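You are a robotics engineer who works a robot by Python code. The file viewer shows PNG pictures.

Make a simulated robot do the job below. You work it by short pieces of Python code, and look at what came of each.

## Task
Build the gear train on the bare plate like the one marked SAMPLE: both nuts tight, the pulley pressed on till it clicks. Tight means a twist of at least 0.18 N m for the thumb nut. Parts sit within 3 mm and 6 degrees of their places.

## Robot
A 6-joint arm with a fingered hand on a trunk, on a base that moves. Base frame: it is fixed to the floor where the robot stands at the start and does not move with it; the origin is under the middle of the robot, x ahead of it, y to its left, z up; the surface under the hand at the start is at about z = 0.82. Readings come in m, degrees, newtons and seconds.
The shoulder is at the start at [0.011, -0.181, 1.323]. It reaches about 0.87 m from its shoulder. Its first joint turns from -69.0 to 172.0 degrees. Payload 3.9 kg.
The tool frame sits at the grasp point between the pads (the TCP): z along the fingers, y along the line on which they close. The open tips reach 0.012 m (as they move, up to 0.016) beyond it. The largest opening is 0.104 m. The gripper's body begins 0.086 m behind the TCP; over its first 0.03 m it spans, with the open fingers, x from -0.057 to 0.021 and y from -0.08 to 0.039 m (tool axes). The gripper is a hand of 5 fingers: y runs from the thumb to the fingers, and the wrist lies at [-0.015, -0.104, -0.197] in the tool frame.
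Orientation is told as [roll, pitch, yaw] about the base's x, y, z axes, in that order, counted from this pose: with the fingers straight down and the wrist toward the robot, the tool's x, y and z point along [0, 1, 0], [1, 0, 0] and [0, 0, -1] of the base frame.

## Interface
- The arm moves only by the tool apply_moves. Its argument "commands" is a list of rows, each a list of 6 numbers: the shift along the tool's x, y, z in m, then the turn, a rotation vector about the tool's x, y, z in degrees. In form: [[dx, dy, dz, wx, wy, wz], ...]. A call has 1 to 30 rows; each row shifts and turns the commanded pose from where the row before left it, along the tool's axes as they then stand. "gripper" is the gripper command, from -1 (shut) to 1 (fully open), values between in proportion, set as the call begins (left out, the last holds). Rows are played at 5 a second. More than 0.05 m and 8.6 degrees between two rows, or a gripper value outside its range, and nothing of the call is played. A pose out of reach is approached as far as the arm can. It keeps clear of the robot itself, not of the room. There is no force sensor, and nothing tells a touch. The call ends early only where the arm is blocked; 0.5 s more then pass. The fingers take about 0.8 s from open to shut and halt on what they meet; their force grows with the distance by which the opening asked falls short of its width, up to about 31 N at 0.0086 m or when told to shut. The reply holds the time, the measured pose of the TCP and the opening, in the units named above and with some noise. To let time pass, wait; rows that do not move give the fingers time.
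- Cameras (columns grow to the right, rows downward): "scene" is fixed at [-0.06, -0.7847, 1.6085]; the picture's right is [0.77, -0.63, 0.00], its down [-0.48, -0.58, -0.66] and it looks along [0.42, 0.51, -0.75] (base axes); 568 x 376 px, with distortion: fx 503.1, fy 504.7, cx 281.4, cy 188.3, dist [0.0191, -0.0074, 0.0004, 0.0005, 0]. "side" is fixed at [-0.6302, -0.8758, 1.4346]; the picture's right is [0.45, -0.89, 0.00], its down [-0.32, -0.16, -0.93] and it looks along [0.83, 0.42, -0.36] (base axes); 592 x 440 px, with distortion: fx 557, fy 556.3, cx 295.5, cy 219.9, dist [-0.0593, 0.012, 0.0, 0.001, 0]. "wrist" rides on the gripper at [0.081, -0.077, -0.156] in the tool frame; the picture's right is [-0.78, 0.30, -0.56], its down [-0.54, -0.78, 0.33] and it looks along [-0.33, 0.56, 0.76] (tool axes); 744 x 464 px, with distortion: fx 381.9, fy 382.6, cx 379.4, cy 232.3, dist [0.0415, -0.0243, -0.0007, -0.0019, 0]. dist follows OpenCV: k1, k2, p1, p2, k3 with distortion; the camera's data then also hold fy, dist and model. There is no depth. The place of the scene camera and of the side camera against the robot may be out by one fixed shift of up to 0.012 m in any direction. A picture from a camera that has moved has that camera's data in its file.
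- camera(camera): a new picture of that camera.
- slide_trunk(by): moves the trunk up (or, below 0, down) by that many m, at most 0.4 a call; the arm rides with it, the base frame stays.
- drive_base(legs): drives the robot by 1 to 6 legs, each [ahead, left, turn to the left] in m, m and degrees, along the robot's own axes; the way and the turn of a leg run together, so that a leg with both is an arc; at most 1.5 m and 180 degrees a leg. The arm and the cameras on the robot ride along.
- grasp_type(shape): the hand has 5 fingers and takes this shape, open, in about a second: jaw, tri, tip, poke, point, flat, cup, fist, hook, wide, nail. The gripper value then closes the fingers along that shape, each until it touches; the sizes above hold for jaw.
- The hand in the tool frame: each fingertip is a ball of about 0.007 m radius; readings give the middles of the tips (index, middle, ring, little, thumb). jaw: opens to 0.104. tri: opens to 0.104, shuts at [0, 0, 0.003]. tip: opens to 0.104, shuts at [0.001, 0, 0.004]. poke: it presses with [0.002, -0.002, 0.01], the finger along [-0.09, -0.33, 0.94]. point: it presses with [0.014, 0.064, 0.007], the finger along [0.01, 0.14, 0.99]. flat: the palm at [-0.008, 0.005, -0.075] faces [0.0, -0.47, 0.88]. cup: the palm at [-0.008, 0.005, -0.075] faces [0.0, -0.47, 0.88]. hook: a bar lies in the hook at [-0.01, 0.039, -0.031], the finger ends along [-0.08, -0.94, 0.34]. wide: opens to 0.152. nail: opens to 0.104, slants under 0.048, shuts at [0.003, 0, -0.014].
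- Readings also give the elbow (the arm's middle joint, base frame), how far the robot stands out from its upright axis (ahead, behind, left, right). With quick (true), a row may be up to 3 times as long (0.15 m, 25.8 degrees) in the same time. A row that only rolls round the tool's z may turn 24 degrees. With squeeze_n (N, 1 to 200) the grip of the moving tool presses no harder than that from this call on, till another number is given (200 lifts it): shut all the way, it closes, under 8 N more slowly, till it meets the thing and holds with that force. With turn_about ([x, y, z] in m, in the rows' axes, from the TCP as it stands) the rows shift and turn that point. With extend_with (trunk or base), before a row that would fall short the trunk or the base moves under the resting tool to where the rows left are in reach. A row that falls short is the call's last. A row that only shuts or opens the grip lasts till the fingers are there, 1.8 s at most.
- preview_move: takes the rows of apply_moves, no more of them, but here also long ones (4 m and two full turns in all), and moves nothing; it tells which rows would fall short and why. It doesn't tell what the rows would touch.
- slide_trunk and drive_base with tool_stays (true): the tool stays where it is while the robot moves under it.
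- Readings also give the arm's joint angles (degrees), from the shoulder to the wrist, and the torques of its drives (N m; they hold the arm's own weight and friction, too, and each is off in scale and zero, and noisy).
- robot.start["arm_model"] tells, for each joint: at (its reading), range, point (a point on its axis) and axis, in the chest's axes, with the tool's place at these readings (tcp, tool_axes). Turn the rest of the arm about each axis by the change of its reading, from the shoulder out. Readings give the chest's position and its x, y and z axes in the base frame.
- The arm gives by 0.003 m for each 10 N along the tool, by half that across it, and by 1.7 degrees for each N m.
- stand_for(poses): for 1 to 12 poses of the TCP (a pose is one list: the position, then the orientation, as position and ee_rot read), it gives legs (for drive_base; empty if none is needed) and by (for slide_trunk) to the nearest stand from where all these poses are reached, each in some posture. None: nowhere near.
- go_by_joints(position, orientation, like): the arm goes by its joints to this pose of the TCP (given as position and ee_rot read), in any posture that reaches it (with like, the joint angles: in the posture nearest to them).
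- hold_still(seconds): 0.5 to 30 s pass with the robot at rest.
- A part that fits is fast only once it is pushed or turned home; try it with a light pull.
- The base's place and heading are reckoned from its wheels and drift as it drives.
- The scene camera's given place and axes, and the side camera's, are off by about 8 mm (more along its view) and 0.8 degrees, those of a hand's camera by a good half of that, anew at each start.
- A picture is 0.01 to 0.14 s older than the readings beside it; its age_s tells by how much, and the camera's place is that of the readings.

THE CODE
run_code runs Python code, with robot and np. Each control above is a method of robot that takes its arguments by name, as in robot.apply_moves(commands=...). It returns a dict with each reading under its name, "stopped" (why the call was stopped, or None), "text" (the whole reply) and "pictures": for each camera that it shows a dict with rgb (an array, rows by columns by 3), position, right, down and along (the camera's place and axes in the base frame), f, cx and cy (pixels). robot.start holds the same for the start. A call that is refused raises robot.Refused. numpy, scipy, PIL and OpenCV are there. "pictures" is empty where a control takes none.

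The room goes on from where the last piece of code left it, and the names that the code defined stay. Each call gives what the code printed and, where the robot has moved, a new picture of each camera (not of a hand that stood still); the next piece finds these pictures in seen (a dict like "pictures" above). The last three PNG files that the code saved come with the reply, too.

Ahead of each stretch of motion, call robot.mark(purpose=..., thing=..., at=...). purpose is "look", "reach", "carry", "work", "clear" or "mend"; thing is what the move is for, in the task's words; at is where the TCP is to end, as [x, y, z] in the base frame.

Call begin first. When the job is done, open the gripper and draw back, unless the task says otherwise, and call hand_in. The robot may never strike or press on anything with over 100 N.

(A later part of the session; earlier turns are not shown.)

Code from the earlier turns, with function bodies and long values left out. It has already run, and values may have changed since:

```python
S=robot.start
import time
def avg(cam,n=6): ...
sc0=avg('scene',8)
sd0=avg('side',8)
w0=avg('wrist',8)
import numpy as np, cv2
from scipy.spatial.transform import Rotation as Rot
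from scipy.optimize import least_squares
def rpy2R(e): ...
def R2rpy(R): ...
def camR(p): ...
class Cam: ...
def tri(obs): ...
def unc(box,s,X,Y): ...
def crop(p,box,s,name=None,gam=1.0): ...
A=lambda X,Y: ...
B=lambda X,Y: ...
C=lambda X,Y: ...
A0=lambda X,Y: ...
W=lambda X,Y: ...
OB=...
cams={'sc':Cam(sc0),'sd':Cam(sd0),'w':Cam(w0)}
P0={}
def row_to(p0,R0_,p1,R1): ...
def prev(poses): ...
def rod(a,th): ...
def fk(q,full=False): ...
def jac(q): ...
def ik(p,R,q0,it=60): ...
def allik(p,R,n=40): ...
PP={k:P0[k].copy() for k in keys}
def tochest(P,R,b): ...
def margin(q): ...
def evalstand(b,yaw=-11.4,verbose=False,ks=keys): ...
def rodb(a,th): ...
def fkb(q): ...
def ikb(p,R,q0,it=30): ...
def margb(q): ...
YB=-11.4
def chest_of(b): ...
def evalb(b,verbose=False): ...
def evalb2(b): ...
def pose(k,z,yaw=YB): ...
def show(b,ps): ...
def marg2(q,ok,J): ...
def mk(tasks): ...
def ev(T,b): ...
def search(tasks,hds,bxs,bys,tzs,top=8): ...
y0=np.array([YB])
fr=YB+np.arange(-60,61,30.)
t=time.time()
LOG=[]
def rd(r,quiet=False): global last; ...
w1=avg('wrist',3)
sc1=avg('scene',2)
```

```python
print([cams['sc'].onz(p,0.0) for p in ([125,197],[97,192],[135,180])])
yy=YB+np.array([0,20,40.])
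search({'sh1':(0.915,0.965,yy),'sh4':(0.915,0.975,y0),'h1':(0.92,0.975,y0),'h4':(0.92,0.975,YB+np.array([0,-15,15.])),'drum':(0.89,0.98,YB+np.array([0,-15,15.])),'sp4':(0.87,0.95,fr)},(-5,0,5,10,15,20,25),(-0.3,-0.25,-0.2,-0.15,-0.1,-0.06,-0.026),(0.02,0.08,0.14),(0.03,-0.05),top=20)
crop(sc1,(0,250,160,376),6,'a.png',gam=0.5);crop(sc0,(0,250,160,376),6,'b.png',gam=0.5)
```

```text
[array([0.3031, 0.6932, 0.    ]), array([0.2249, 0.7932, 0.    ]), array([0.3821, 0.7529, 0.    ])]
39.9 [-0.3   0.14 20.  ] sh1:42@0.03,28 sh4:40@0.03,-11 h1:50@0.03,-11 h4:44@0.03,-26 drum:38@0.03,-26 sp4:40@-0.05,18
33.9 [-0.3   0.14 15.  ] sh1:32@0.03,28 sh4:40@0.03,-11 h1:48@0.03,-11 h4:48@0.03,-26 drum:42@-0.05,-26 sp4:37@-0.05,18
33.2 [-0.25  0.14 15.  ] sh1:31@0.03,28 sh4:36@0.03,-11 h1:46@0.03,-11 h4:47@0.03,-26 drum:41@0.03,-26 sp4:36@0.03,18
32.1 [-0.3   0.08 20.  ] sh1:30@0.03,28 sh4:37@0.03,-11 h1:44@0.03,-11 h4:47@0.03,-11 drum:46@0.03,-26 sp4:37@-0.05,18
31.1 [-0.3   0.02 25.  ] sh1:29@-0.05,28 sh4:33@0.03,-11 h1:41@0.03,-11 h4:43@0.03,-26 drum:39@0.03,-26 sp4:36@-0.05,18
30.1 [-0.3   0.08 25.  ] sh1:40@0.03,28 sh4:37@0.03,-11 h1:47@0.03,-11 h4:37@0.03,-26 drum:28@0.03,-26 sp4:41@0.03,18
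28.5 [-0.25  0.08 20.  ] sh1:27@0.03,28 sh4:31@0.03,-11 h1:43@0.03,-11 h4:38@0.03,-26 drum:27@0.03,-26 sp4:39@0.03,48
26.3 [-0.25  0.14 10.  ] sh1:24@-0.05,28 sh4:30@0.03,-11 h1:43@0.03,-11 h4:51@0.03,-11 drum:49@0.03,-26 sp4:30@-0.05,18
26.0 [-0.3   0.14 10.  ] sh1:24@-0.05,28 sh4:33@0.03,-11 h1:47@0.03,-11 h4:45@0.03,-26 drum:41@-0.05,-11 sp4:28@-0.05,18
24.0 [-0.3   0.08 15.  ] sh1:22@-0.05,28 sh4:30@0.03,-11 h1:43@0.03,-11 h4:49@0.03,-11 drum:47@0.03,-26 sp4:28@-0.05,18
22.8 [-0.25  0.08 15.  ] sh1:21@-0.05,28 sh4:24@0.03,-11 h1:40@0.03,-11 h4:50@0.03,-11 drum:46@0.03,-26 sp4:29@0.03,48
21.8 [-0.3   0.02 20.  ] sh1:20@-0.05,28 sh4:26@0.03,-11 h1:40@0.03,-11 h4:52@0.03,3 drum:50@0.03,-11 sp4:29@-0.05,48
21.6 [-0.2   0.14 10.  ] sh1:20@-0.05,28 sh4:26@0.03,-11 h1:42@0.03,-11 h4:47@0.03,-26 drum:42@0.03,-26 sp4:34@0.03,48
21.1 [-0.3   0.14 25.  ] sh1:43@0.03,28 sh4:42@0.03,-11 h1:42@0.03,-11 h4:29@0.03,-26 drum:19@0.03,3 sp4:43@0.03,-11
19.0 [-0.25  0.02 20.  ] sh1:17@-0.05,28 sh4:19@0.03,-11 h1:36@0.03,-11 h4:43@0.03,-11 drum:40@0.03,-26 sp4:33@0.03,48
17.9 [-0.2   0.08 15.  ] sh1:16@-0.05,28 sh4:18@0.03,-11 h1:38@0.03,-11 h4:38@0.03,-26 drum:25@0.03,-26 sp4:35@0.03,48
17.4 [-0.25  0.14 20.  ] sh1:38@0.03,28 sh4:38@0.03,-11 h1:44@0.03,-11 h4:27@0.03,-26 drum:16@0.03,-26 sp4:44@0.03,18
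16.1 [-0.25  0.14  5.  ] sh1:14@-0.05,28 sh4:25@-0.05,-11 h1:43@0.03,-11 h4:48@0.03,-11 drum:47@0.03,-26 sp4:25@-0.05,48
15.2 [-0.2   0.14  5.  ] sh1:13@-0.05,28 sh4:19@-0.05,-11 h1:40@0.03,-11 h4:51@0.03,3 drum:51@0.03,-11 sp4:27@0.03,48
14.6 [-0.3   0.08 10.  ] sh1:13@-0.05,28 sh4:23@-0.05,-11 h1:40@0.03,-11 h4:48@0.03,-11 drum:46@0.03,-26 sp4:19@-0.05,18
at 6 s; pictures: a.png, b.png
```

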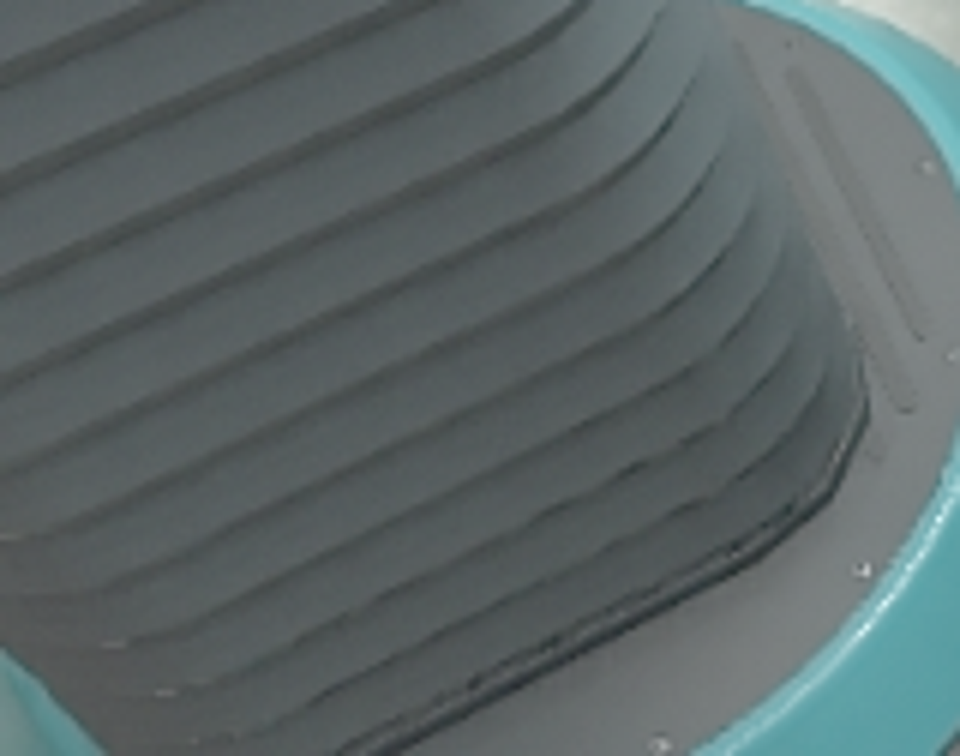

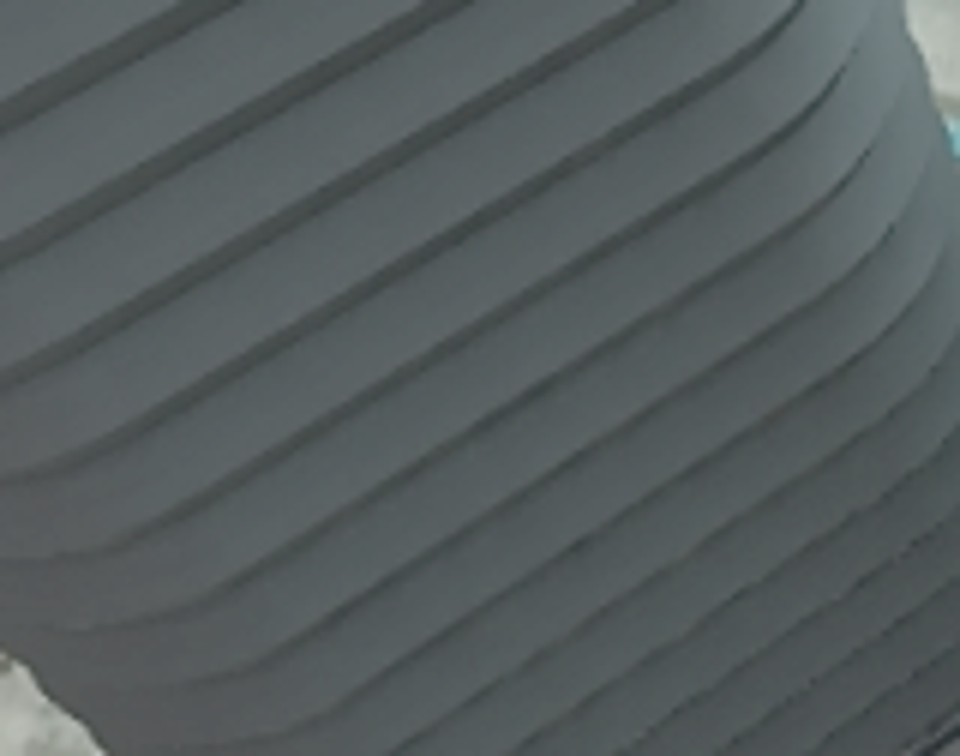

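```python
for b in [(-0.25,0.11,19,0.0),(-0.29,0.10,22,0.0)]:
    print(b); show(b,[pose('sh1',0.915),pose('sh1',0.975),pose('sh1',0.915,10),pose('sh4',0.915),pose('sh4',1.04),pose('h1',0.92),pose('h4',0.92),pose('h4',0.98),pose('drum',0.89),pose('drum',1.0),pose('sp4',0.87),pose('sp3',0.86),pose('sp3',0.86,-50),pose('sp2',0.86,-50)])
```

```text
(-0.25, 0.11, 19, 0.0)
[  0.372  -0.      0.915   0.      0.    -11.4  ] [ 22.   4.  86. -14. -76.  30.] True 83 elbow(chest) [ 0.19 -0.2  -0.29]
[  0.372  -0.      0.975   0.      0.    -11.4  ] [ 25.   4.  93. -14. -86.  27.] True 83 elbow(chest) [ 0.21 -0.2  -0.28]
[ 0.372 -0.     0.915  0.     0.    10.   ] [ 20.  10.  90.   4. -74.   9.] True 84 elbow(chest) [ 0.18 -0.23 -0.29]
[  0.346  -0.125   0.915   0.      0.    -11.4  ] [ 10.  25.  97.   5. -75.  33.] True 73 elbow(chest) [ 0.12 -0.32 -0.29]
[  0.346  -0.125   1.04    0.      0.    -11.4  ] [ 18.  32. 109.  13. -95.  34.] True 51 elbow(chest) [ 0.15 -0.35 -0.26]
[  0.36   -0.227   0.92    0.      0.    -11.4  ] [  5.  42.  92.  22. -65.  35.] True 59 elbow(chest) [ 0.09 -0.4  -0.24]
[  0.341  -0.319   0.92    0.      0.    -11.4  ] [ -7.  59.  88.  37. -51.  38.] True 38 elbow(chest) [ 0.05 -0.46 -0.17]
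[  0.341  -0.319   0.98    0.      0.    -11.4  ] [-19.  77.  96.  46. -45.  52.] True 10 elbow(chest) [ 0.04 -0.5  -0.08]
[  0.337  -0.353   0.89    0.      0.    -11.4  ] [ -6.  57.  80.  40. -45.  31.] True 40 elbow(chest) [ 0.05 -0.45 -0.18]
[  0.337  -0.353   1.      0.      0.    -11.4  ] [-29.  90.  94.  57. -34.  55.] False 12 elbow(chest) [ 0.07 -0.51 -0.01]
[  0.427  -0.052   0.87    0.      0.    -11.4  ] [ 28.  11.  67.  -7. -62.  30.] True 69 elbow(chest) [ 0.22 -0.24 -0.27]
[  0.307  -0.539   0.86    0.      0.    -11.4  ] [ 32.  57.  17.  73. -44. -41.] False 8 elbow(chest) [ 0.16 -0.45 -0.14]
[  0.307  -0.539   0.86    0.      0.    -50.   ] [ 18.  52.  34.  28. -41.  39.] True 17 elbow(chest) [ 0.13 -0.44 -0.18]
[  0.321  -0.591   0.86    0.      0.    -50.   ] [ 41.  51.   7.  29. -33.  17.] False 4 elbow(chest) [ 0.2  -0.43 -0.14]
(-0.29, 0.1, 22, 0.0)
[  0.372  -0.      0.915   0.      0.    -11.4  ] [ 27.   7.  78. -12. -73.  32.] True 79 elbow(chest) [ 0.21 -0.22 -0.28]
[  0.372  -0.      0.975   0.      0.    -11.4  ] [ 30.   8.  85. -11. -83.  30.] True 82 elbow(chest) [ 0.23 -0.22 -0.27]
[ 0.372 -0.     0.915  0.     0.    10.   ] [ 25.  13.  82.   6. -71.  10.] True 81 elbow(chest) [ 0.2  -0.25 -0.28]
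[  0.346  -0.125   0.915   0.      0.    -11.4  ] [ 14.  26.  90.   6. -73.  34.] True 74 elbow(chest) [ 0.14 -0.32 -0.28]
[  0.346  -0.125   1.04    0.      0.    -11.4  ] [ 22.  33. 102.  13. -92.  34.] True 56 elbow(chest) [ 0.17 -0.36 -0.24]
[  0.36   -0.227   0.92    0.      0.    -11.4  ] [ 11.  42.  84.  22. -64.  33.] True 59 elbow(chest) [ 0.11 -0.4  -0.24]
[  0.341  -0.319   0.92    0.      0.    -11.4  ] [ -0.  56.  81.  37. -53.  33.] True 42 elbow(chest) [ 0.07 -0.45 -0.18]
[  0.341  -0.319   0.98    0.      0.    -11.4  ] [ -5.  67.  89.  44. -54.  41.] True 26 elbow(chest) [ 0.06 -0.48 -0.13]
[  0.337  -0.353   0.89    0.      0.    -11.4  ] [  1.  55.  73.  40. -47.  26.] True 41 elbow(chest) [ 0.07 -0.45 -0.19]
[  0.337  -0.353   1.      0.      0.    -11.4  ] [-23.  85.  88.  57. -38.  50.] False 0 elbow(chest) [ 0.06 -0.51 -0.03]
[  0.427  -0.052   0.87    0.      0.    -11.4  ] [ 34.  13.  55.  -7. -58.  31.] True 55 elbow(chest) [ 0.25 -0.25 -0.25]
[  0.307  -0.539   0.86    0.      0.    -11.4  ] [ 20.  57.  29.  74. -43. -28.] False 6 elbow(chest) [ 0.13 -0.46 -0.15]
[  0.307  -0.539   0.86    0.      0.    -50.   ] [ 41.  50.   7.  22. -32.  27.] False 5 elbow(chest) [ 0.2  -0.43 -0.14]
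[  0.321  -0.591   0.86    0.      0.    -50.   ] [ 40.  50.   8.  28. -34.  20.] False 5 elbow(chest) [ 0.2  -0.43 -0.14]
at 6 s; pictures: none, as the robot has not moved
```

```python
def leg_to(x,y,h):
    x0,y0_,h0=last['robot x, y, heading']; th=np.radians(h-h0); hm=np.radians((h+h0)/2)
    d=np.array([x-x0,y-y0_]); k=(th/2)/np.sin(th/2) if abs(th)>1e-4 else 1
    return [float(k*(np.cos(hm)*d[0]+np.sin(hm)*d[1])),float(k*(-np.sin(hm)*d[0]+np.cos(hm)*d[1])),float(h-h0)]
robot.mark(purpose='reach',thing='shaft',at=[0.38,-0.18,1.065])
lg=leg_to(-0.275,0.11,18.5); print(lg)
r=rd(robot.drive_base(legs=[lg]))
w2=avg('wrist',3); w2['rd']=last
```

```text
[-0.25292243239350853, -0.007966859719702245, 26.5]
time_s: 8.2
position: [0.381, -0.1631, 1.0678]
ee_rot: [0.2, -0.2, 18.9]
finger_gap: 0.1039
shape: jaw
fingertips: [[0.0056, 0.0579, 0.0026], [-0.0114, 0.0585, 0.0041], [-0.0274, 0.0589, 0.0004], [-0.043, 0.0569, -0.0189], [0.0003, -0.059, 0.0018]]
joint angles: [-43.3, 128.8, 0.0, 96.3, 85.5, -7.3, 43.6]
joint torques: [12.26, 9.49, 0.69, -3.84, -0.35, 0.55, -0.11]
elbow: [0.0329, -0.2521, 1.4526]
trunk travel left (down, up): [-0.425, 0.032]
robot x, y, heading: [-0.2769, 0.1095, 18.5]
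stands out: [0.61, 0.307, 0.284, 0.534]
chest position: [-0.3024, 0.0966, 1.3224]
chest axes: [[0.9464, 0.3231, -0.0034], [-0.3231, 0.9464, 0.004], [0.0045, -0.0026, 1.0]]
at 8 s; pictures: scene, wrist, side
```

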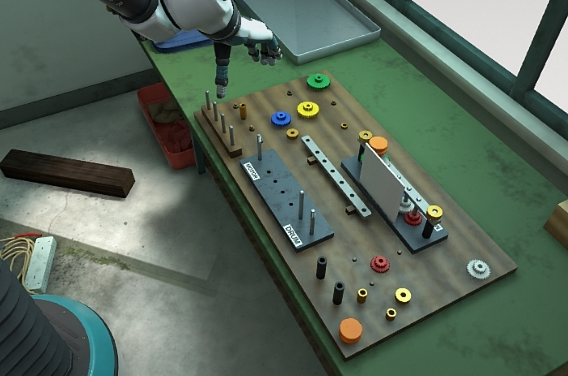

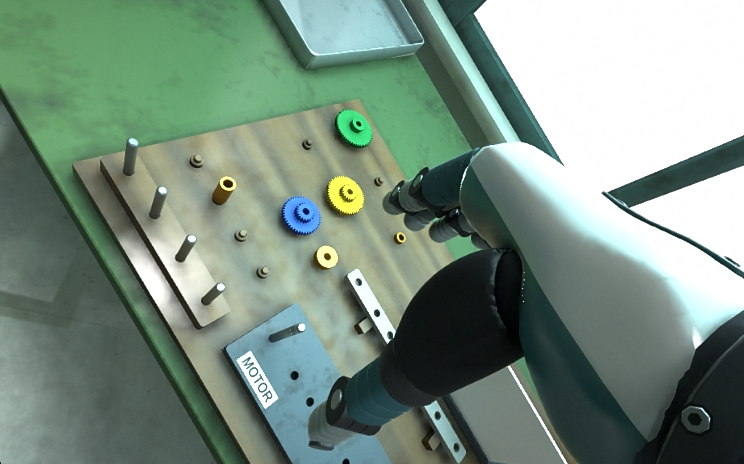

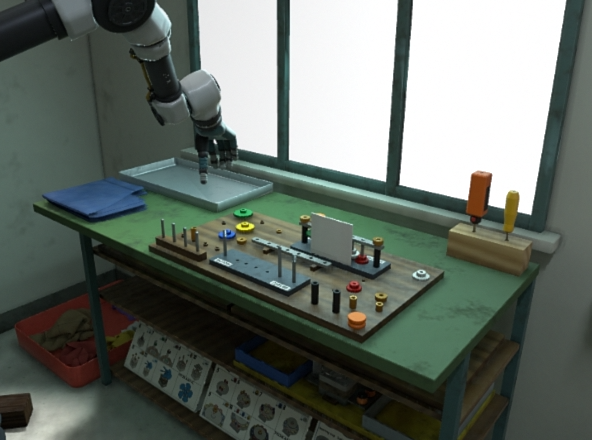

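```python
sc2=seen['scene']
print('strip',cams['sc'].onz([40,290],0.0),cams['sc'].onz([55,240],0.0),cams['sc'].onz([20,290],0.0))
def chest_now():
    c=np.array(last['chest position']); R=np.array(last['chest axes']).T; u,s,vt=np.linalg.svd(R); return c,u@vt
c,Rc=chest_now(); print(Rc)
robot.mark(purpose='reach',thing='shaft',at=[0.345,-0.14,1.03])
r=rd(robot.grasp_type(shape='tri'))
b=(*last['robot x, y, heading'],0)
show(b,[[0.345,-0.14,1.03,0,0,YB]])
```

```text
strip [-0.1419  0.4897  0.    ] [-0.0116  0.6673  0.    ] [-0.1972  0.5354  0.    ]
[[ 0.9464 -0.3231  0.0045]
 [ 0.3231  0.9464 -0.0026]
 [-0.0034  0.004   1.    ]]
time_s: 9.1
position: [0.3811, -0.163, 1.0666]
ee_rot: [0.1, -0.1, 18.9]
finger_gap: 0.1023
shape: tri
fingertips: [[0.0075, 0.0587, 0.0028], [-0.0092, 0.0598, 0.0035], [-0.0249, -0.0082, -0.0509], [-0.0359, -0.0099, -0.0553], [0.0003, -0.059, 0.0018]]
joint angles: [-43.4, 128.9, 0.0, 96.3, 85.5, -7.2, 43.6]
joint torques: [12.12, 9.15, 0.29, -4.12, -0.44, 0.45, -0.04]
elbow: [0.0301, -0.2476, 1.4526]
trunk travel left (down, up): [-0.425, 0.032]
robot x, y, heading: [-0.2768, 0.1095, 18.6]
stands out: [0.611, 0.307, 0.284, 0.534]
chest position: [-0.3019, 0.0972, 1.3225]
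chest axes: [[0.9463, 0.3232, -0.0044], [-0.3232, 0.9463, 0.0039], [0.0055, -0.0022, 1.0]]
[  0.345  -0.14    1.03    0.      0.    -11.4  ] [ 21.  31. 102.  13. -90.  31.] True 58 elbow(chest) [ 0.17 -0.35 -0.25]
at 9 s; pictures: scene, wrist, side
```

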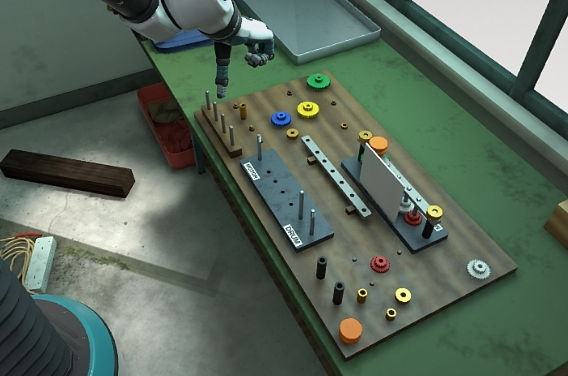

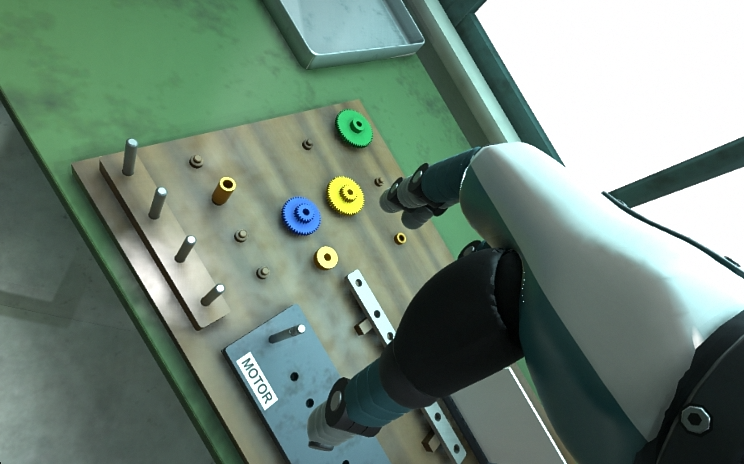

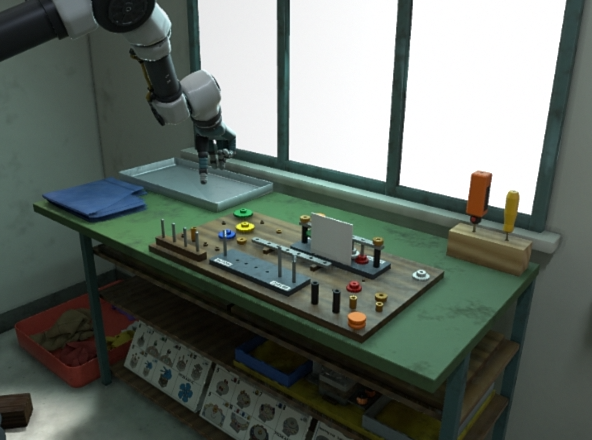

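```python
w2b=avg('wrist',3); w2b['rd']=last
r=rd(robot.go_by_joints(position=[0.348,-0.15,1.04],orientation=[0,0,YB],like=[22,32,0,102,14,-91,31]))
w3=avg('wrist',3); w3['rd']=last
```

```text
time_s: 14.2
position: [0.3479, -0.1501, 1.0402]
ee_rot: [-0.2, 0.2, -11.4]
finger_gap: 0.1023
shape: tri
fingertips: [[0.0075, 0.0587, 0.0028], [-0.0092, 0.0598, 0.0035], [-0.0252, -0.0072, -0.0555], [-0.0357, -0.008, -0.0619], [0.0, -0.0594, 0.0018]]
joint angles: [22.5, 33.6, 0.0, 101.9, 15.1, -91.2, 31.3]
joint torques: [11.35, 8.08, 0.68, 6.01, -1.09, 0.42, -0.06]
elbow: [-0.0236, -0.1887, 1.0805]
trunk travel left (down, up): [-0.425, 0.032]
robot x, y, heading: [-0.2768, 0.1095, 18.6]
stands out: [0.572, 0.307, 0.284, 0.514]
chest position: [-0.3034, 0.0961, 1.3226]
chest axes: [[0.9463, 0.3232, -0.0041], [-0.3232, 0.9463, 0.0034], [0.005, -0.0019, 1.0]]
at 14 s; pictures: scene, wrist, side
```

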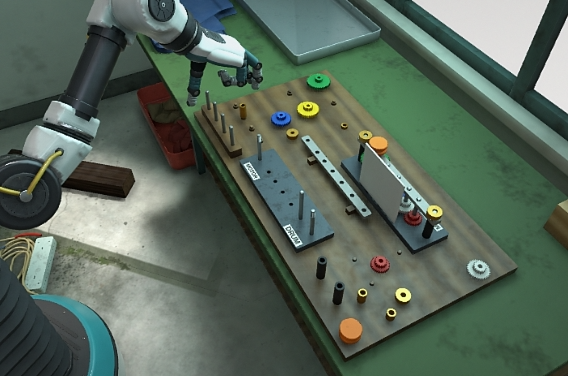

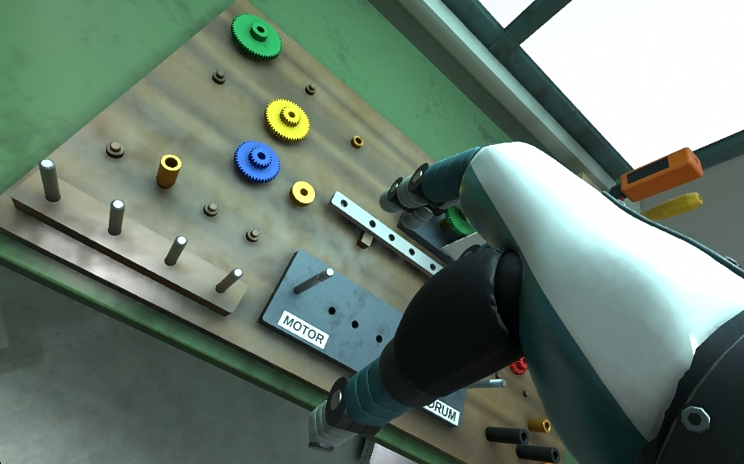

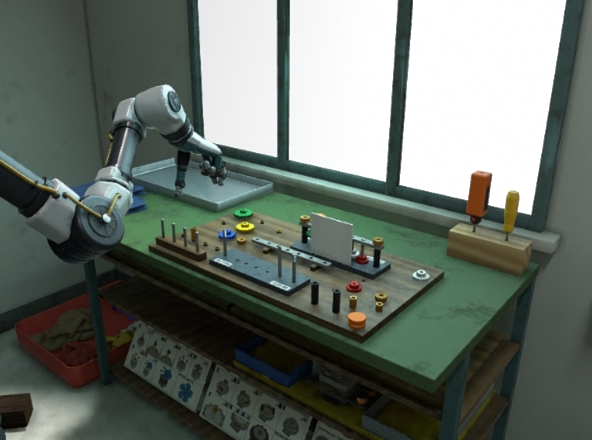

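```python
crop(w3,(0,130,270,330),5.5,'a.png',gam=0.8)
crop(w3,(200,0,450,370),3.6,'b.png',gam=0.8)
crop(w2,(90,90,420,420),4.2,'c.png',gam=0.8)
```

```text
at 14 s; pictures: a.png, b.png, c.png
```

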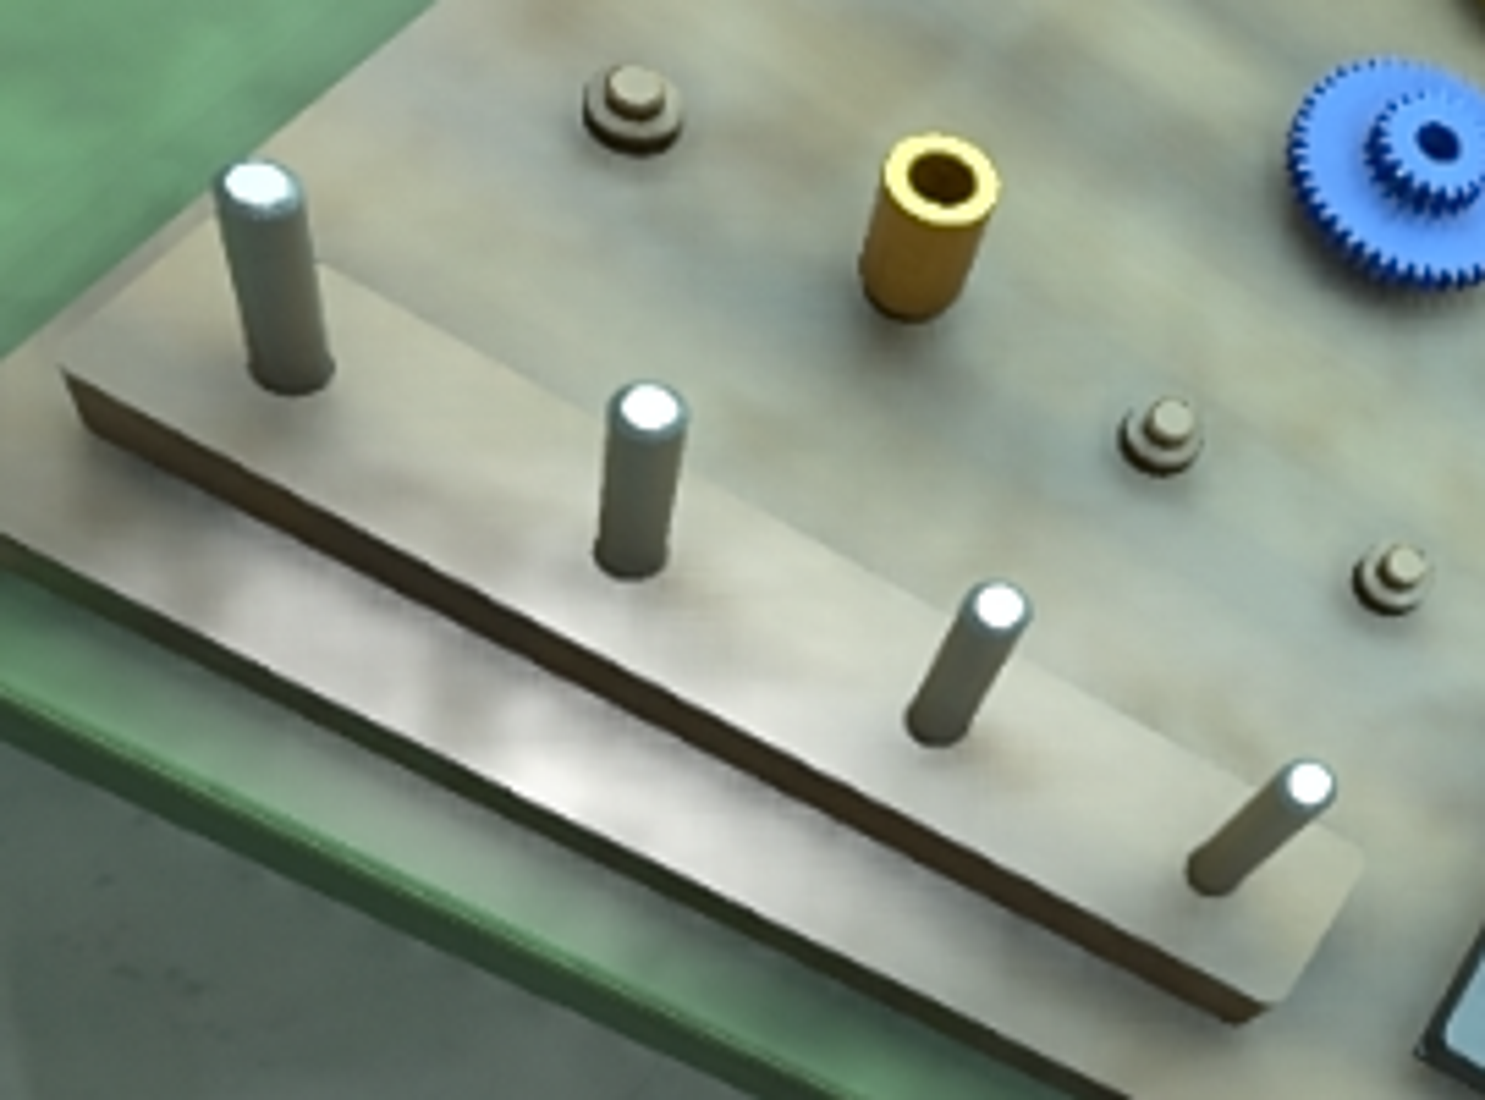

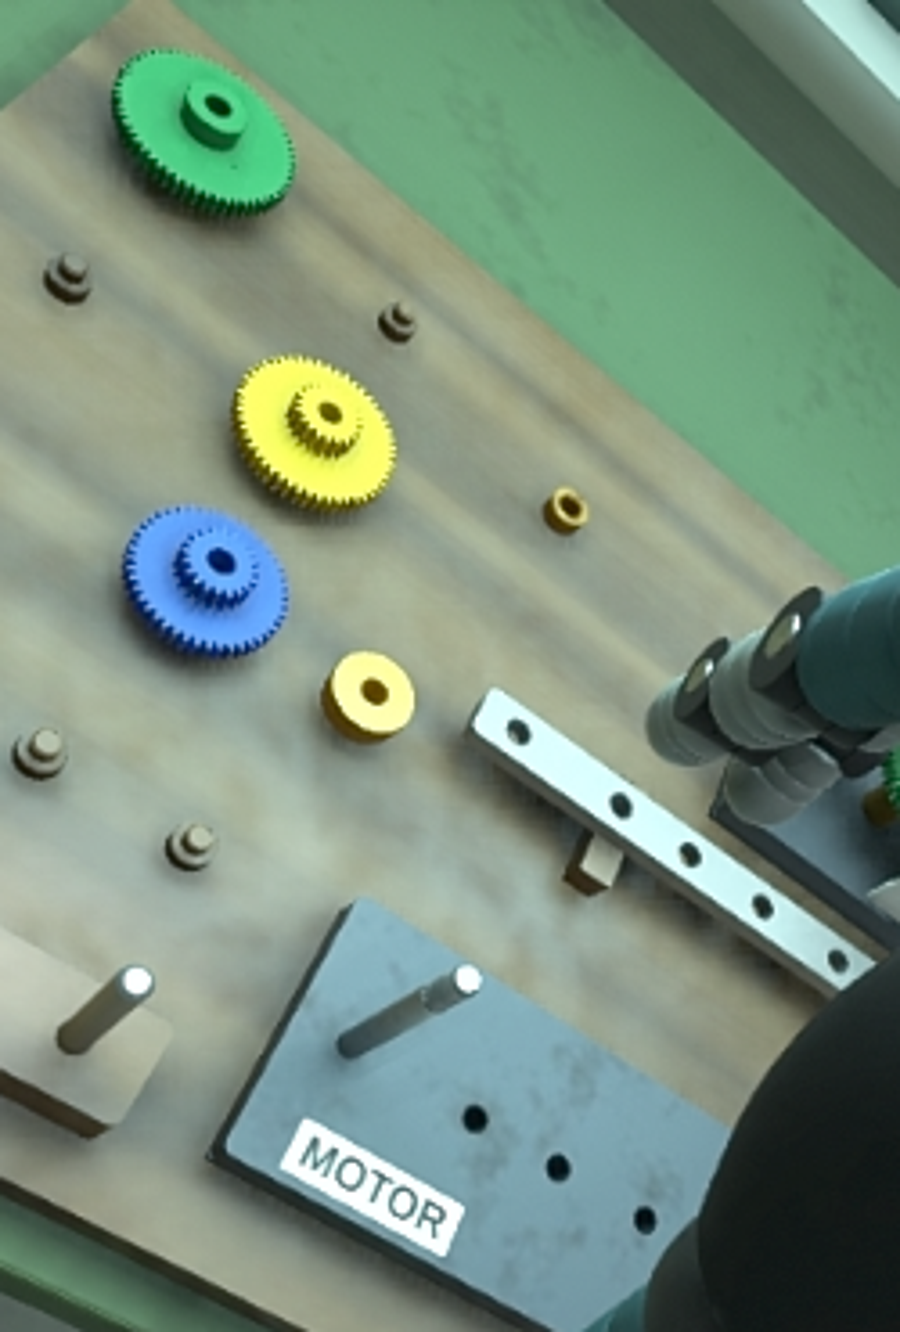

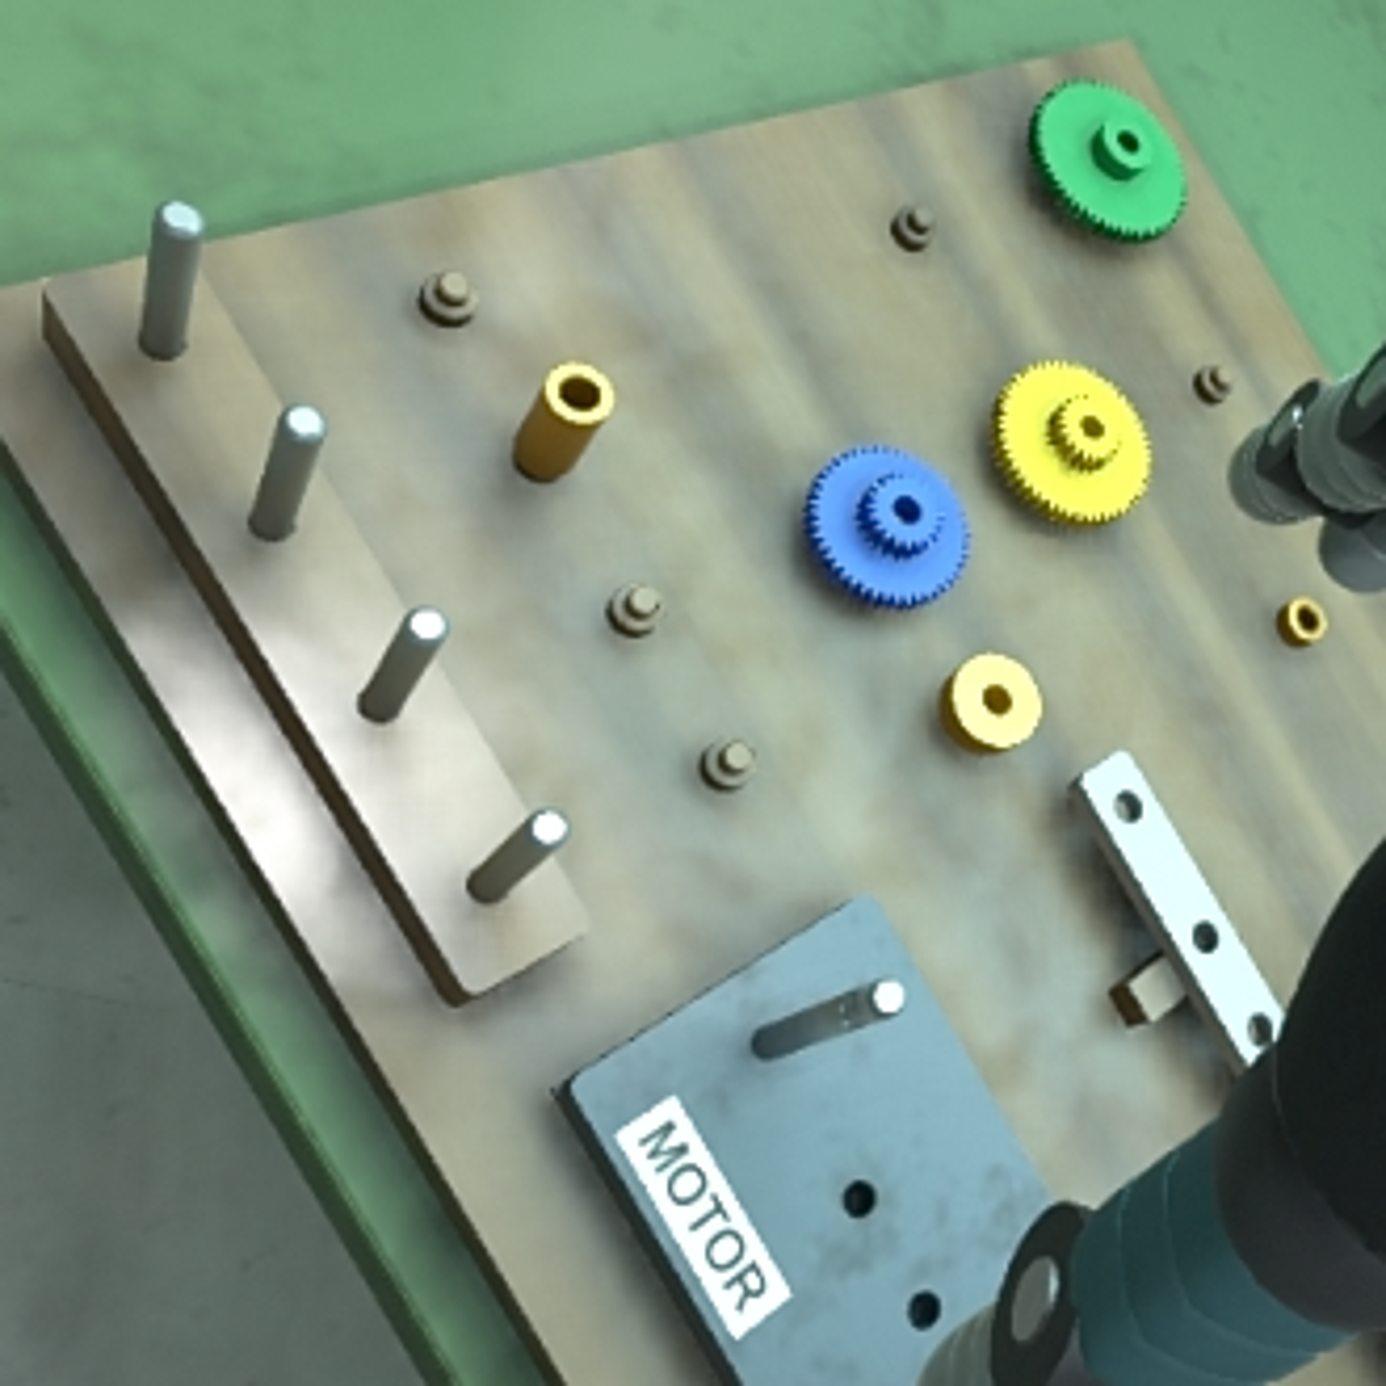

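```python
lib4=r'''
from scipy.ndimage import map_coordinates, gaussian_filter
def gray(p):
    if 'g' not in p:
        a=p['rgbf'] if 'rgbf' in p else p['rgb'].astype(np.float32); p['g']=a@np.array([.3,.5,.2],np.float32)
    return p['g']
def samp(g,uv): return map_coordinates(g,[uv[...,1],uv[...,0]],order=3,prefilter=False,mode='nearest')
def edges(g,uv,nrm,w,pol,step=0.1):
    t=np.arange(-w,w+1e-6,step); pts=uv[:,None]+t[None,:,None]*nrm[:,None]
    if g.ndim==3:
        d=np.sqrt(sum(np.gradient(samp(g[...,c],pts),step,axis=1)**2 for c in range(3))/3)
    else:
        d=np.gradient(samp(g,pts),step,axis=1); d=np.abs(d) if pol==0 else d*pol
    i=d.argmax(1); s=d[np.arange(len(d)),i]; ok=(i>1)&(i<len(t)-2)
    return uv+t[i][:,None]*nrm,np.where(ok,s,0)
def fitcirc(cam,img,C,r,pol,w=2.0,n=40,fixr=False,arc=None,it=3,ret=False,ax=None):
    """pol +1: brighter outside. Circle is horizontal. Returns the centre's pixel, radius, rms(px), strength."""
    g=gray(img) if pol!=2 else (img['rgbf'] if 'rgbf' in img else img['rgb'].astype(np.float32))
    C=np.array(C,float); a=np.linspace(0,2*np.pi,n,endpoint=False) if arc is None else np.radians(np.linspace(arc[0],arc[1],n))
    D=np.c_[np.cos(a),np.sin(a),0*a]; Tn=np.c_[-np.sin(a),np.cos(a),0*a]
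    for k in range(it):
        uv=cam.proj(C+r*D); tg=cam.proj(C+r*D+1e-5*Tn)-uv; nr=np.c_[tg[:,1],-tg[:,0]]; nr/=np.linalg.norm(nr,axis=1,keepdims=True)
        out=cam.proj(C+(r+1e-5)*D)-uv; sc=(out*nr).sum(1)/1e-5; nr*=np.sign(sc)[:,None]; sc=np.abs(sc)
        e,s=edges(g,uv,nr,w if k==0 else min(w,1.5),pol)
        if (s>0).sum()<n/3: return None
        Pe=cam.onz(e,C[2])[:,:2]; wt=np.clip(s/np.percentile(s[s>0],60),0,1)
        f=lambda x:(np.linalg.norm(Pe-x[:2]*1e-3,axis=1)-(r if fixr else x[2]*1e-3))*sc*wt
        o=least_squares(f,np.r_[C[:2],r]*1e3,loss='soft_l1',f_scale=0.15); C[:2]=o.x[:2]*1e-3
        if not fixr: r=o.x[2]*1e-3
    res=(cam.proj(C),r,float(np.sqrt((o.fun**2).sum()/(wt**2).sum())),float(np.median(s)),C)
    return res+(e,s) if ret else res
'''
open('lib4.py','w').write(lib4); exec(lib4)
print(w3['poses'])
V={'sc':sc0,'sd':sd0,'w0':w0,'w1':w1,'w2':w2,'w3':w3}
w0['rd']={k:v for k,v in S.items() if k!='pictures'}
for k in ('w0','w1','w2','w3'):
    v=V[k]; Rt=rpy2R(v['rd']['ee_rot']); print(k,Rt.T@(v['position']-np.array(v['rd']['position'])),Rot.from_matrix(Rt.T@camR(v)).as_rotvec(degrees=True))
a3=lambda X,Y:unc((0,130),5.5,X,Y); b3=lambda X,Y:unc((200,0),3.6,X,Y); c2=lambda X,Y:unc((90,90),4.2,X,Y)
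O={}
for k,o in OB.items():
    for c,uv in o.items(): O[(k,'w0' if c=='w' else c)]=np.array(uv)
def add(v,d):
    for k,uv in d.items(): O[(k,v)]=np.array(uv,float)
add('w3',dict(sh1=a3(255,183),sh2=a3(648,406),sh3=a3(999,605),sh4=a3(1309,783),sp4=a3(942,179),blue=b3(221,560),yellow=b3(330,412),green=b3(217,106),sp1=b3(569,507),nutA=b3(375,691),b0=b3(518,730),b1=b3(621,804),b2=b3(690,854),b3=b3(763,906),b4=b3(838,960),studM=b3(467,979),h1=b3(474,1118),h2=b3(558,1167),h3=b3(645,1219),
  pg1=a3(636,88),pg2=a3(1173,418),pg3=a3(1405,562),pg4=b3(72,265),pg5=b3(402,311)))
add('w2',dict(sh1=c2(179,216),sh2=c2(304,420),sh3=c2(428,623),sh4=c2(549,826),sp4=c2(580,393),blue=c2(907,509),yellow=c2(1092,427),green=c2(1127,142),sp1=c2(1307,618),nutA=c2(996,699),b0=c2(1128,805),b1=c2(1206,936),studM=c2(887,995),h1=c2(858,1198),h2=c2(924,1310),
  pg1=c2(452,285),pg2=c2(643,599),pg3=c2(736,755),pg4=c2(921,217),pg5=c2(1220,377)))
add('w1',dict(b0=(46,175),b1=(97,207.5),b2=(131,229),b3=(166,251),b4=(202.5,273.5),b5=(239,297),b6=(276,320.5),sp1=(125.5,100.5),h2=(5.5,351.5),h3=(52,374.5),h4=(99.5,398.5),drum=(161,425.5),studD=(215.5,453),SnutD=(231,160),Spul=(275,185),Ss1=(378,280.5),Ss2=(356,263.5),nutB=(394.5,446),pg5=(59.5,24)))
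add('sc',dict(b2=A(1156,848)))
for k in ['sh1b','sh4b','studMb','drumb','studDb','bdNR','bdFR','bdNL','SplNR','SplNL']:
    pass
lib5=r'''
from scipy.sparse import lil_matrix
def se(v): return Rot.from_rotvec(v[3:]).as_matrix(),v[:3]
class BA:
    def __init__(s):
        s.he=np.zeros(6); s.vw={}; s.st={}; s.P={}; s.stand={}; s.ref=None; s.same=[]; s.sig={}; s.extra=[]; s.vsig=(0.0004,np.radians(0.1))
    def stT(s,v,st=None):
        x=(st or s.st).get(s.stand.get(v),np.zeros(6)); R,t=se(x); c=np.array([0.4,-0.25,0.88]); return R,c+t-R@c
    def cam(s,v,he=None,vw=None,st=None):
        p=V[v]; he=s.he if he is None else he; x=(vw or s.vw).get(v,np.zeros(6))
        if 'R' not in p: p['R']=camR(p)
        R=p['R']; t=np.array(p['position'],float)
        if v in s.stand:
            Rh,th=se(he); t=t+R@th; R=R@Rh
            dR,dt=se(x); c=p['position']+p['R']@np.array([0,0.035,0.188]); R=dR@R; t=c+dR@(t-c)+dt
            Rs,ts=s.stT(v,st); R=Rs@R; t=Rs@t+ts
        else:
            dR,dt=se(x); R=dR@R; t=t+dt
        return Cam(p,R,t)
    def solve(s,verbose=True):
        views=sorted({v for k,v in O}); cnt={}
        for k,v in O: cnt[k]=cnt.get(k,0)+1
        ing={k for g in s.same for k in g[1]}
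        pts=[k for k in cnt if cnt[k]>=2 or (k in ing and k in s.P)]
        for k in pts:
            if k not in s.P: s.P[k]=tri([(s.cam(v),uv) for (kk,v),uv in O.items() if kk==k])[0]
        sts=sorted({s.stand[v] for v in views if v in s.stand}-{s.ref})
        x0=np.concatenate([s.he]+[s.vw.get(v,np.zeros(6)) for v in views]+[s.st.get(t,np.zeros(6)) for t in sts]+[s.P[k] for k in pts])
        pi={k:i for i,k in enumerate(pts)}; nv=len(views); n0=6+6*nv+6*len(sts)
        ob={v:[k for (k,vv) in O if vv==v and k in pi] for v in views}
        I={v:np.array([pi[k] for k in ob[v]],int) for v in views}; U={v:np.array([O[(k,v)] for k in ob[v]]) for v in views}; SG={v:np.array([s.sig.get((k,v),0.6) for k in ob[v]])[:,None] for v in views}
        def un(x): return x[:6],{v:x[6+6*i:12+6*i] for i,v in enumerate(views)},{**{t:x[6+6*nv+6*i:12+6*nv+6*i] for i,t in enumerate(sts)},'_':0},x[n0:].reshape(-1,3)
        def pri(x):
            he,vw,st,P=un(x); r=[he/np.r_[[.004]*3,[np.radians(.5)]*3]]
            for v in views: r.append(vw[v]/(np.r_[[s.vsig[0]]*3,[s.vsig[1]]*3] if v in s.stand else np.r_[[.012]*3,[np.radians(.8)]*3]))
            for t in sts: r.append(st[t]/np.r_[.01,.01,.0003,np.radians([.03,.03,1.0])])
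            for ax,g,sg in s.same:
                j=[pi[k] for k in g if k in pi]
                if len(j)>1: z=P[j][:,ax]; r.append(((z-z.mean(0))/sg).ravel())
            return np.concatenate(r)
        def rv(x,v):
            he,vw,st,P=un(x); return ((s.cam(v,he,vw,st).proj(P[I[v]])-U[v])/SG[v])
        x=x0.copy()
        for it in range(8):
            he,vw,st,P=un(x); r0=pri(x); Jp=np.zeros((len(r0),len(x)))
            for j in range(len(x)):
                xx=x.copy(); xx[j]+=1e-6; Jp[:,j]=(pri(xx)-r0)/1e-6
            H=Jp.T@Jp; g=Jp.T@r0
            for iv,v in enumerate(views):
                if len(I[v])==0: continue
                r=rv(x,v); wt=1/np.sqrt(np.sqrt(1+(r**2).sum(1,keepdims=True)/2.0)**2); J=np.zeros((len(r),2,len(x)))
                cols=list(range(6+6*iv,12+6*iv))+(list(range(6)) if v in s.stand else [])
                if s.stand.get(v) in sts: j0=6+6*nv+6*sts.index(s.stand[v]); cols+=list(range(j0,j0+6))
                for j in cols:
                    xx=x.copy(); xx[j]+=1e-6; J[:,:,j]=(rv(xx,v)-r)/1e-6
                for a in range(3):
                    xx=x.copy(); xx[n0+a::3]+=1e-6; J[np.arange(len(r)),:,n0+3*I[v]+a]=(rv(xx,v)-r)/1e-6
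                if it<2 and np.abs(r).max()>15: wt=wt*0+1
                J=(J*wt[:,:,None]).reshape(-1,len(x)); H+=J.T@J; g+=J.T@(r*wt).ravel()
            dx=-np.linalg.solve(H+np.eye(len(x))*1e-3,g); x+=dx
            if np.abs(dx).max()<2e-6: break
        s.he,s.vw,s.st,P=un(x); s.P.update({k:P[i].copy() for k,i in pi.items()}); cov=np.linalg.inv(H); sd=np.sqrt(np.diag(cov)); s.sd={k:sd[n0+3*i:n0+3*i+3] for k,i in pi.items()}
        f=lambda a:np.r_[np.round(a[:3]*1e3,2),np.round(np.degrees(a[3:]),3)]
        print('he',f(s.he),'+-',f(sd[:6]))
        if verbose:
            for t in sts: print('stand',t,f(s.st[t]))
            for v in views[-verbose:] if verbose is not True else views:
                r=rv(x,v)*SG[v]; n=np.linalg.norm(r,axis=1)
                print(v,f(s.vw[v]),'n',len(n),'med %.2f'%np.median(n),[(k,round(float(e),1)) for k,e,sg in zip(ob[v],n,SG[v][:,0]) if e>3*sg])
'''
open('lib5.py','w').write(lib5); exec(lib5)
ba=BA(); ba.stand={'w0':'s0','w1':'s1','w2':'s2','w3':'s2'}; ba.ref='s2'
ba.same=[(2,['h1','h2','h3','h4','studMb','drumb','studDb'],0.0002),(2,['b%d'%i for i in range(7)],0.0002),(2,['sh1','sh2','sh3','sh4'],0.0002),(2,['pg%d'%i for i in range(1,6)],0.0003),(2,['studM','studD'],0.0002),(2,['bdNR','bdFR','bdNL'],0.001),(2,['blue','yellow','green','red','white'],0.0003),(2,['nutA','nutB'],0.0002),(2,['slA','slB'],0.0002),(2,['SnutD','SnutM'],0.0002)]
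ba.solve()
for k,p in ba.P.items(): print(k,p,np.round(ba.sd[k]*1e3,1))
```

```text
[{'position': array([ 0.2881, -0.0541,  1.1954]), 'right': array([ 0.1358, -0.8185,  0.5582]), 'down': array([-0.8674, -0.3703, -0.3322]), 'along': array([ 0.4786, -0.4391, -0.7604])}, {'position': array([ 0.2881, -0.0541,  1.1954]), 'right': array([ 0.1358, -0.8185,  0.5582]), 'down': array([-0.8674, -0.3703, -0.3322]), 'along': array([ 0.4786, -0.4391, -0.7604])}, {'position': array([ 0.2881, -0.0541,  1.1954]), 'right': array([ 0.1358, -0.8185,  0.5582]), 'down': array([-0.8674, -0.3703, -0.3322]), 'along': array([ 0.4786, -0.4391, -0.7604])}]
w0 [ 0.0812 -0.0788 -0.1558] [-38.6891  38.6115 143.5229]
w1 [ 0.0819 -0.0769 -0.1549] [-38.6381  38.3092 143.7152]
w2 [ 0.0819 -0.0785 -0.1551] [-38.7605  38.4388 143.5076]
w3 [ 0.0817 -0.0781 -0.1552] [-38.5845  38.8312 143.6876]
he [ 2.67   4.02  -0.42  -0.038  0.201  0.281] +- [2.46  2.04  3.03  0.27  0.175 0.251]
stand s0 [ 4.24   1.01   0.    -0.002  0.001  0.418]
stand s1 [ 3.36   2.86   0.06   0.001 -0.002  0.557]
sc [16.06   5.77  -5.73  -0.023 -0.063 -0.78 ] n 47 med 0.14 [('SplNL', 2.5)]
sd [-3.34  -8.43   1.36  -0.547 -0.022 -0.197] n 44 med 0.22 []
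w0 [ 0.01   0.     0.01  -0.019  0.011  0.002] n 12 med 0.10 []
w1 [ 0.01   0.     0.11   0.031 -0.019  0.005] n 19 med 0.16 []
w2 [ 0.08  -0.02  -0.08   0.023 -0.02  -0.028] n 20 med 0.17 []
w3 [-0.1    0.01  -0.03  -0.018  0.023  0.014] n 24 med 0.16 []
sh1 [0.4136 0.022  0.9044] [1.6 1.7 4.7]
sh2 [ 0.404  -0.0218  0.9044] [1.5 1.5 4.7]
sh3 [ 0.3942 -0.0657  0.9045] [1.4 1.4 4.7]
sh4 [ 0.3842 -0.1095  0.9045] [1.4 1.4 4.7]
sh1b [0.4121 0.021  0.8564] [3.5 4.2 5.8]
sh4b [ 0.3827 -0.1102  0.8559] [3.  3.2 5.6]
studM [ 0.4048 -0.1776  0.9165] [1.5 1.5 4.6]
studMb [ 0.4037 -0.1777  0.8496] [2.  2.1 4.8]
h1 [ 0.395  -0.2176  0.8496] [1.6 1.7 4.8]
h2 [ 0.3887 -0.2466  0.8496] [1.6 1.7 4.8]
h3 [ 0.3817 -0.278   0.8496] [1.7 1.9 4.8]
h4 [ 0.3737 -0.3125  0.8496] [1.8 2.1 4.8]
drum [ 0.366  -0.35    0.9245] [1.9 2.3 4.6]
drumb [ 0.3649 -0.3507  0.8496] [2.3 2.5 4.8]
studD [ 0.3569 -0.3901  0.9165] [2.1 2.5 4.6]
studDb [ 0.3564 -0.391   0.8496] [2.4 2.7 4.8]
green [ 0.6852 -0.0568  0.8568] [3.2 2.3 5. ]
yellow [ 0.5937 -0.1192  0.8568] [2.5 1.9 5. ]
blue [ 0.525  -0.1037  0.8568] [2.  1.7 5. ]
red [ 0.4063 -0.5155  0.8568] [3.  3.3 5. ]
white [ 0.5302 -0.6339  0.8568] [3.9 4.2 5. ]
nutA [ 0.5113 -0.1582  0.8489] [1.9 1.7 4.9]
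nutB [ 0.3894 -0.5832  0.8489] [2.9 3.7 4.9]
sp1 [ 0.6221 -0.2108  0.843 ] [2.6 2.1 5.1]
sp4 [ 0.4672 -0.0368  0.8731] [1.9 1.6 5. ]
sp3 [ 0.3344 -0.54    0.8606] [3.4 3.6 5.3]
sp2 [ 0.348  -0.593   0.8523] [3.6 3.9 5.4]
slA [ 0.3139 -0.4615  0.8863] [2.9 3.1 4.9]
slB [ 0.3021 -0.5155  0.8863] [3.  3.4 4.9]
pul [ 0.2769 -0.5708  0.8547] [3.4 3.7 5.3]
b0 [ 0.5155 -0.2035  0.8562] [1.9 1.8 4.9]
b1 [ 0.5063 -0.244   0.8562] [1.9 1.9 4.9]
b3 [ 0.493  -0.3045  0.8562] [2.  2.1 4.9]
b4 [ 0.4851 -0.3387  0.8562] [2.1 2.3 4.9]
b5 [ 0.4765 -0.3763  0.8562] [2.2 2.5 4.9]
b6 [ 0.4675 -0.4168  0.8562] [2.3 2.7 4.9]
SnutD [ 0.5663 -0.3163  0.9202] [2.3 2.3 4.7]
SnutM [ 0.5161 -0.529   0.9202] [2.9 3.5 4.7]
Spul [ 0.5572 -0.3559  0.9316] [2.4 2.5 4.8]
Ss1 [ 0.5258 -0.4887  0.9089] [2.7 3.2 4.8]
Ss2 [ 0.5326 -0.4602  0.9087] [2.7 3.1 4.9]
bdNR [ 0.2442 -0.5953  0.8342] [3.3 3.9 5.2]
bdFR [ 0.5972 -0.6739  0.8342] [4.7 4.5 5.2]
bdNL [0.3896 0.0545 0.8343] [2.8 3.4 5.2]
SplNR [ 0.4734 -0.5358  0.8489] [2.9 3.5 5. ]
SplNL [ 0.5305 -0.2926  0.8534] [2.2 2.2 5.3]
b2 [ 0.4997 -0.2728  0.8562] [2.  2.  4.9]
pg1 [0.4776 0.0071 0.8435] [1.9 1.8 5.2]
pg2 [ 0.4583 -0.0802  0.8435] [1.7 1.5 5.2]
pg3 [ 0.4485 -0.1237  0.8435] [1.7 1.5 5.2]
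pg4 [ 0.6074 -0.0388  0.8435] [2.7 2.1 5.2]
pg5 [ 0.6631 -0.1344  0.8434] [3.  2.2 5.2]
at 14 s; pictures: none, as the robot has not moved
```

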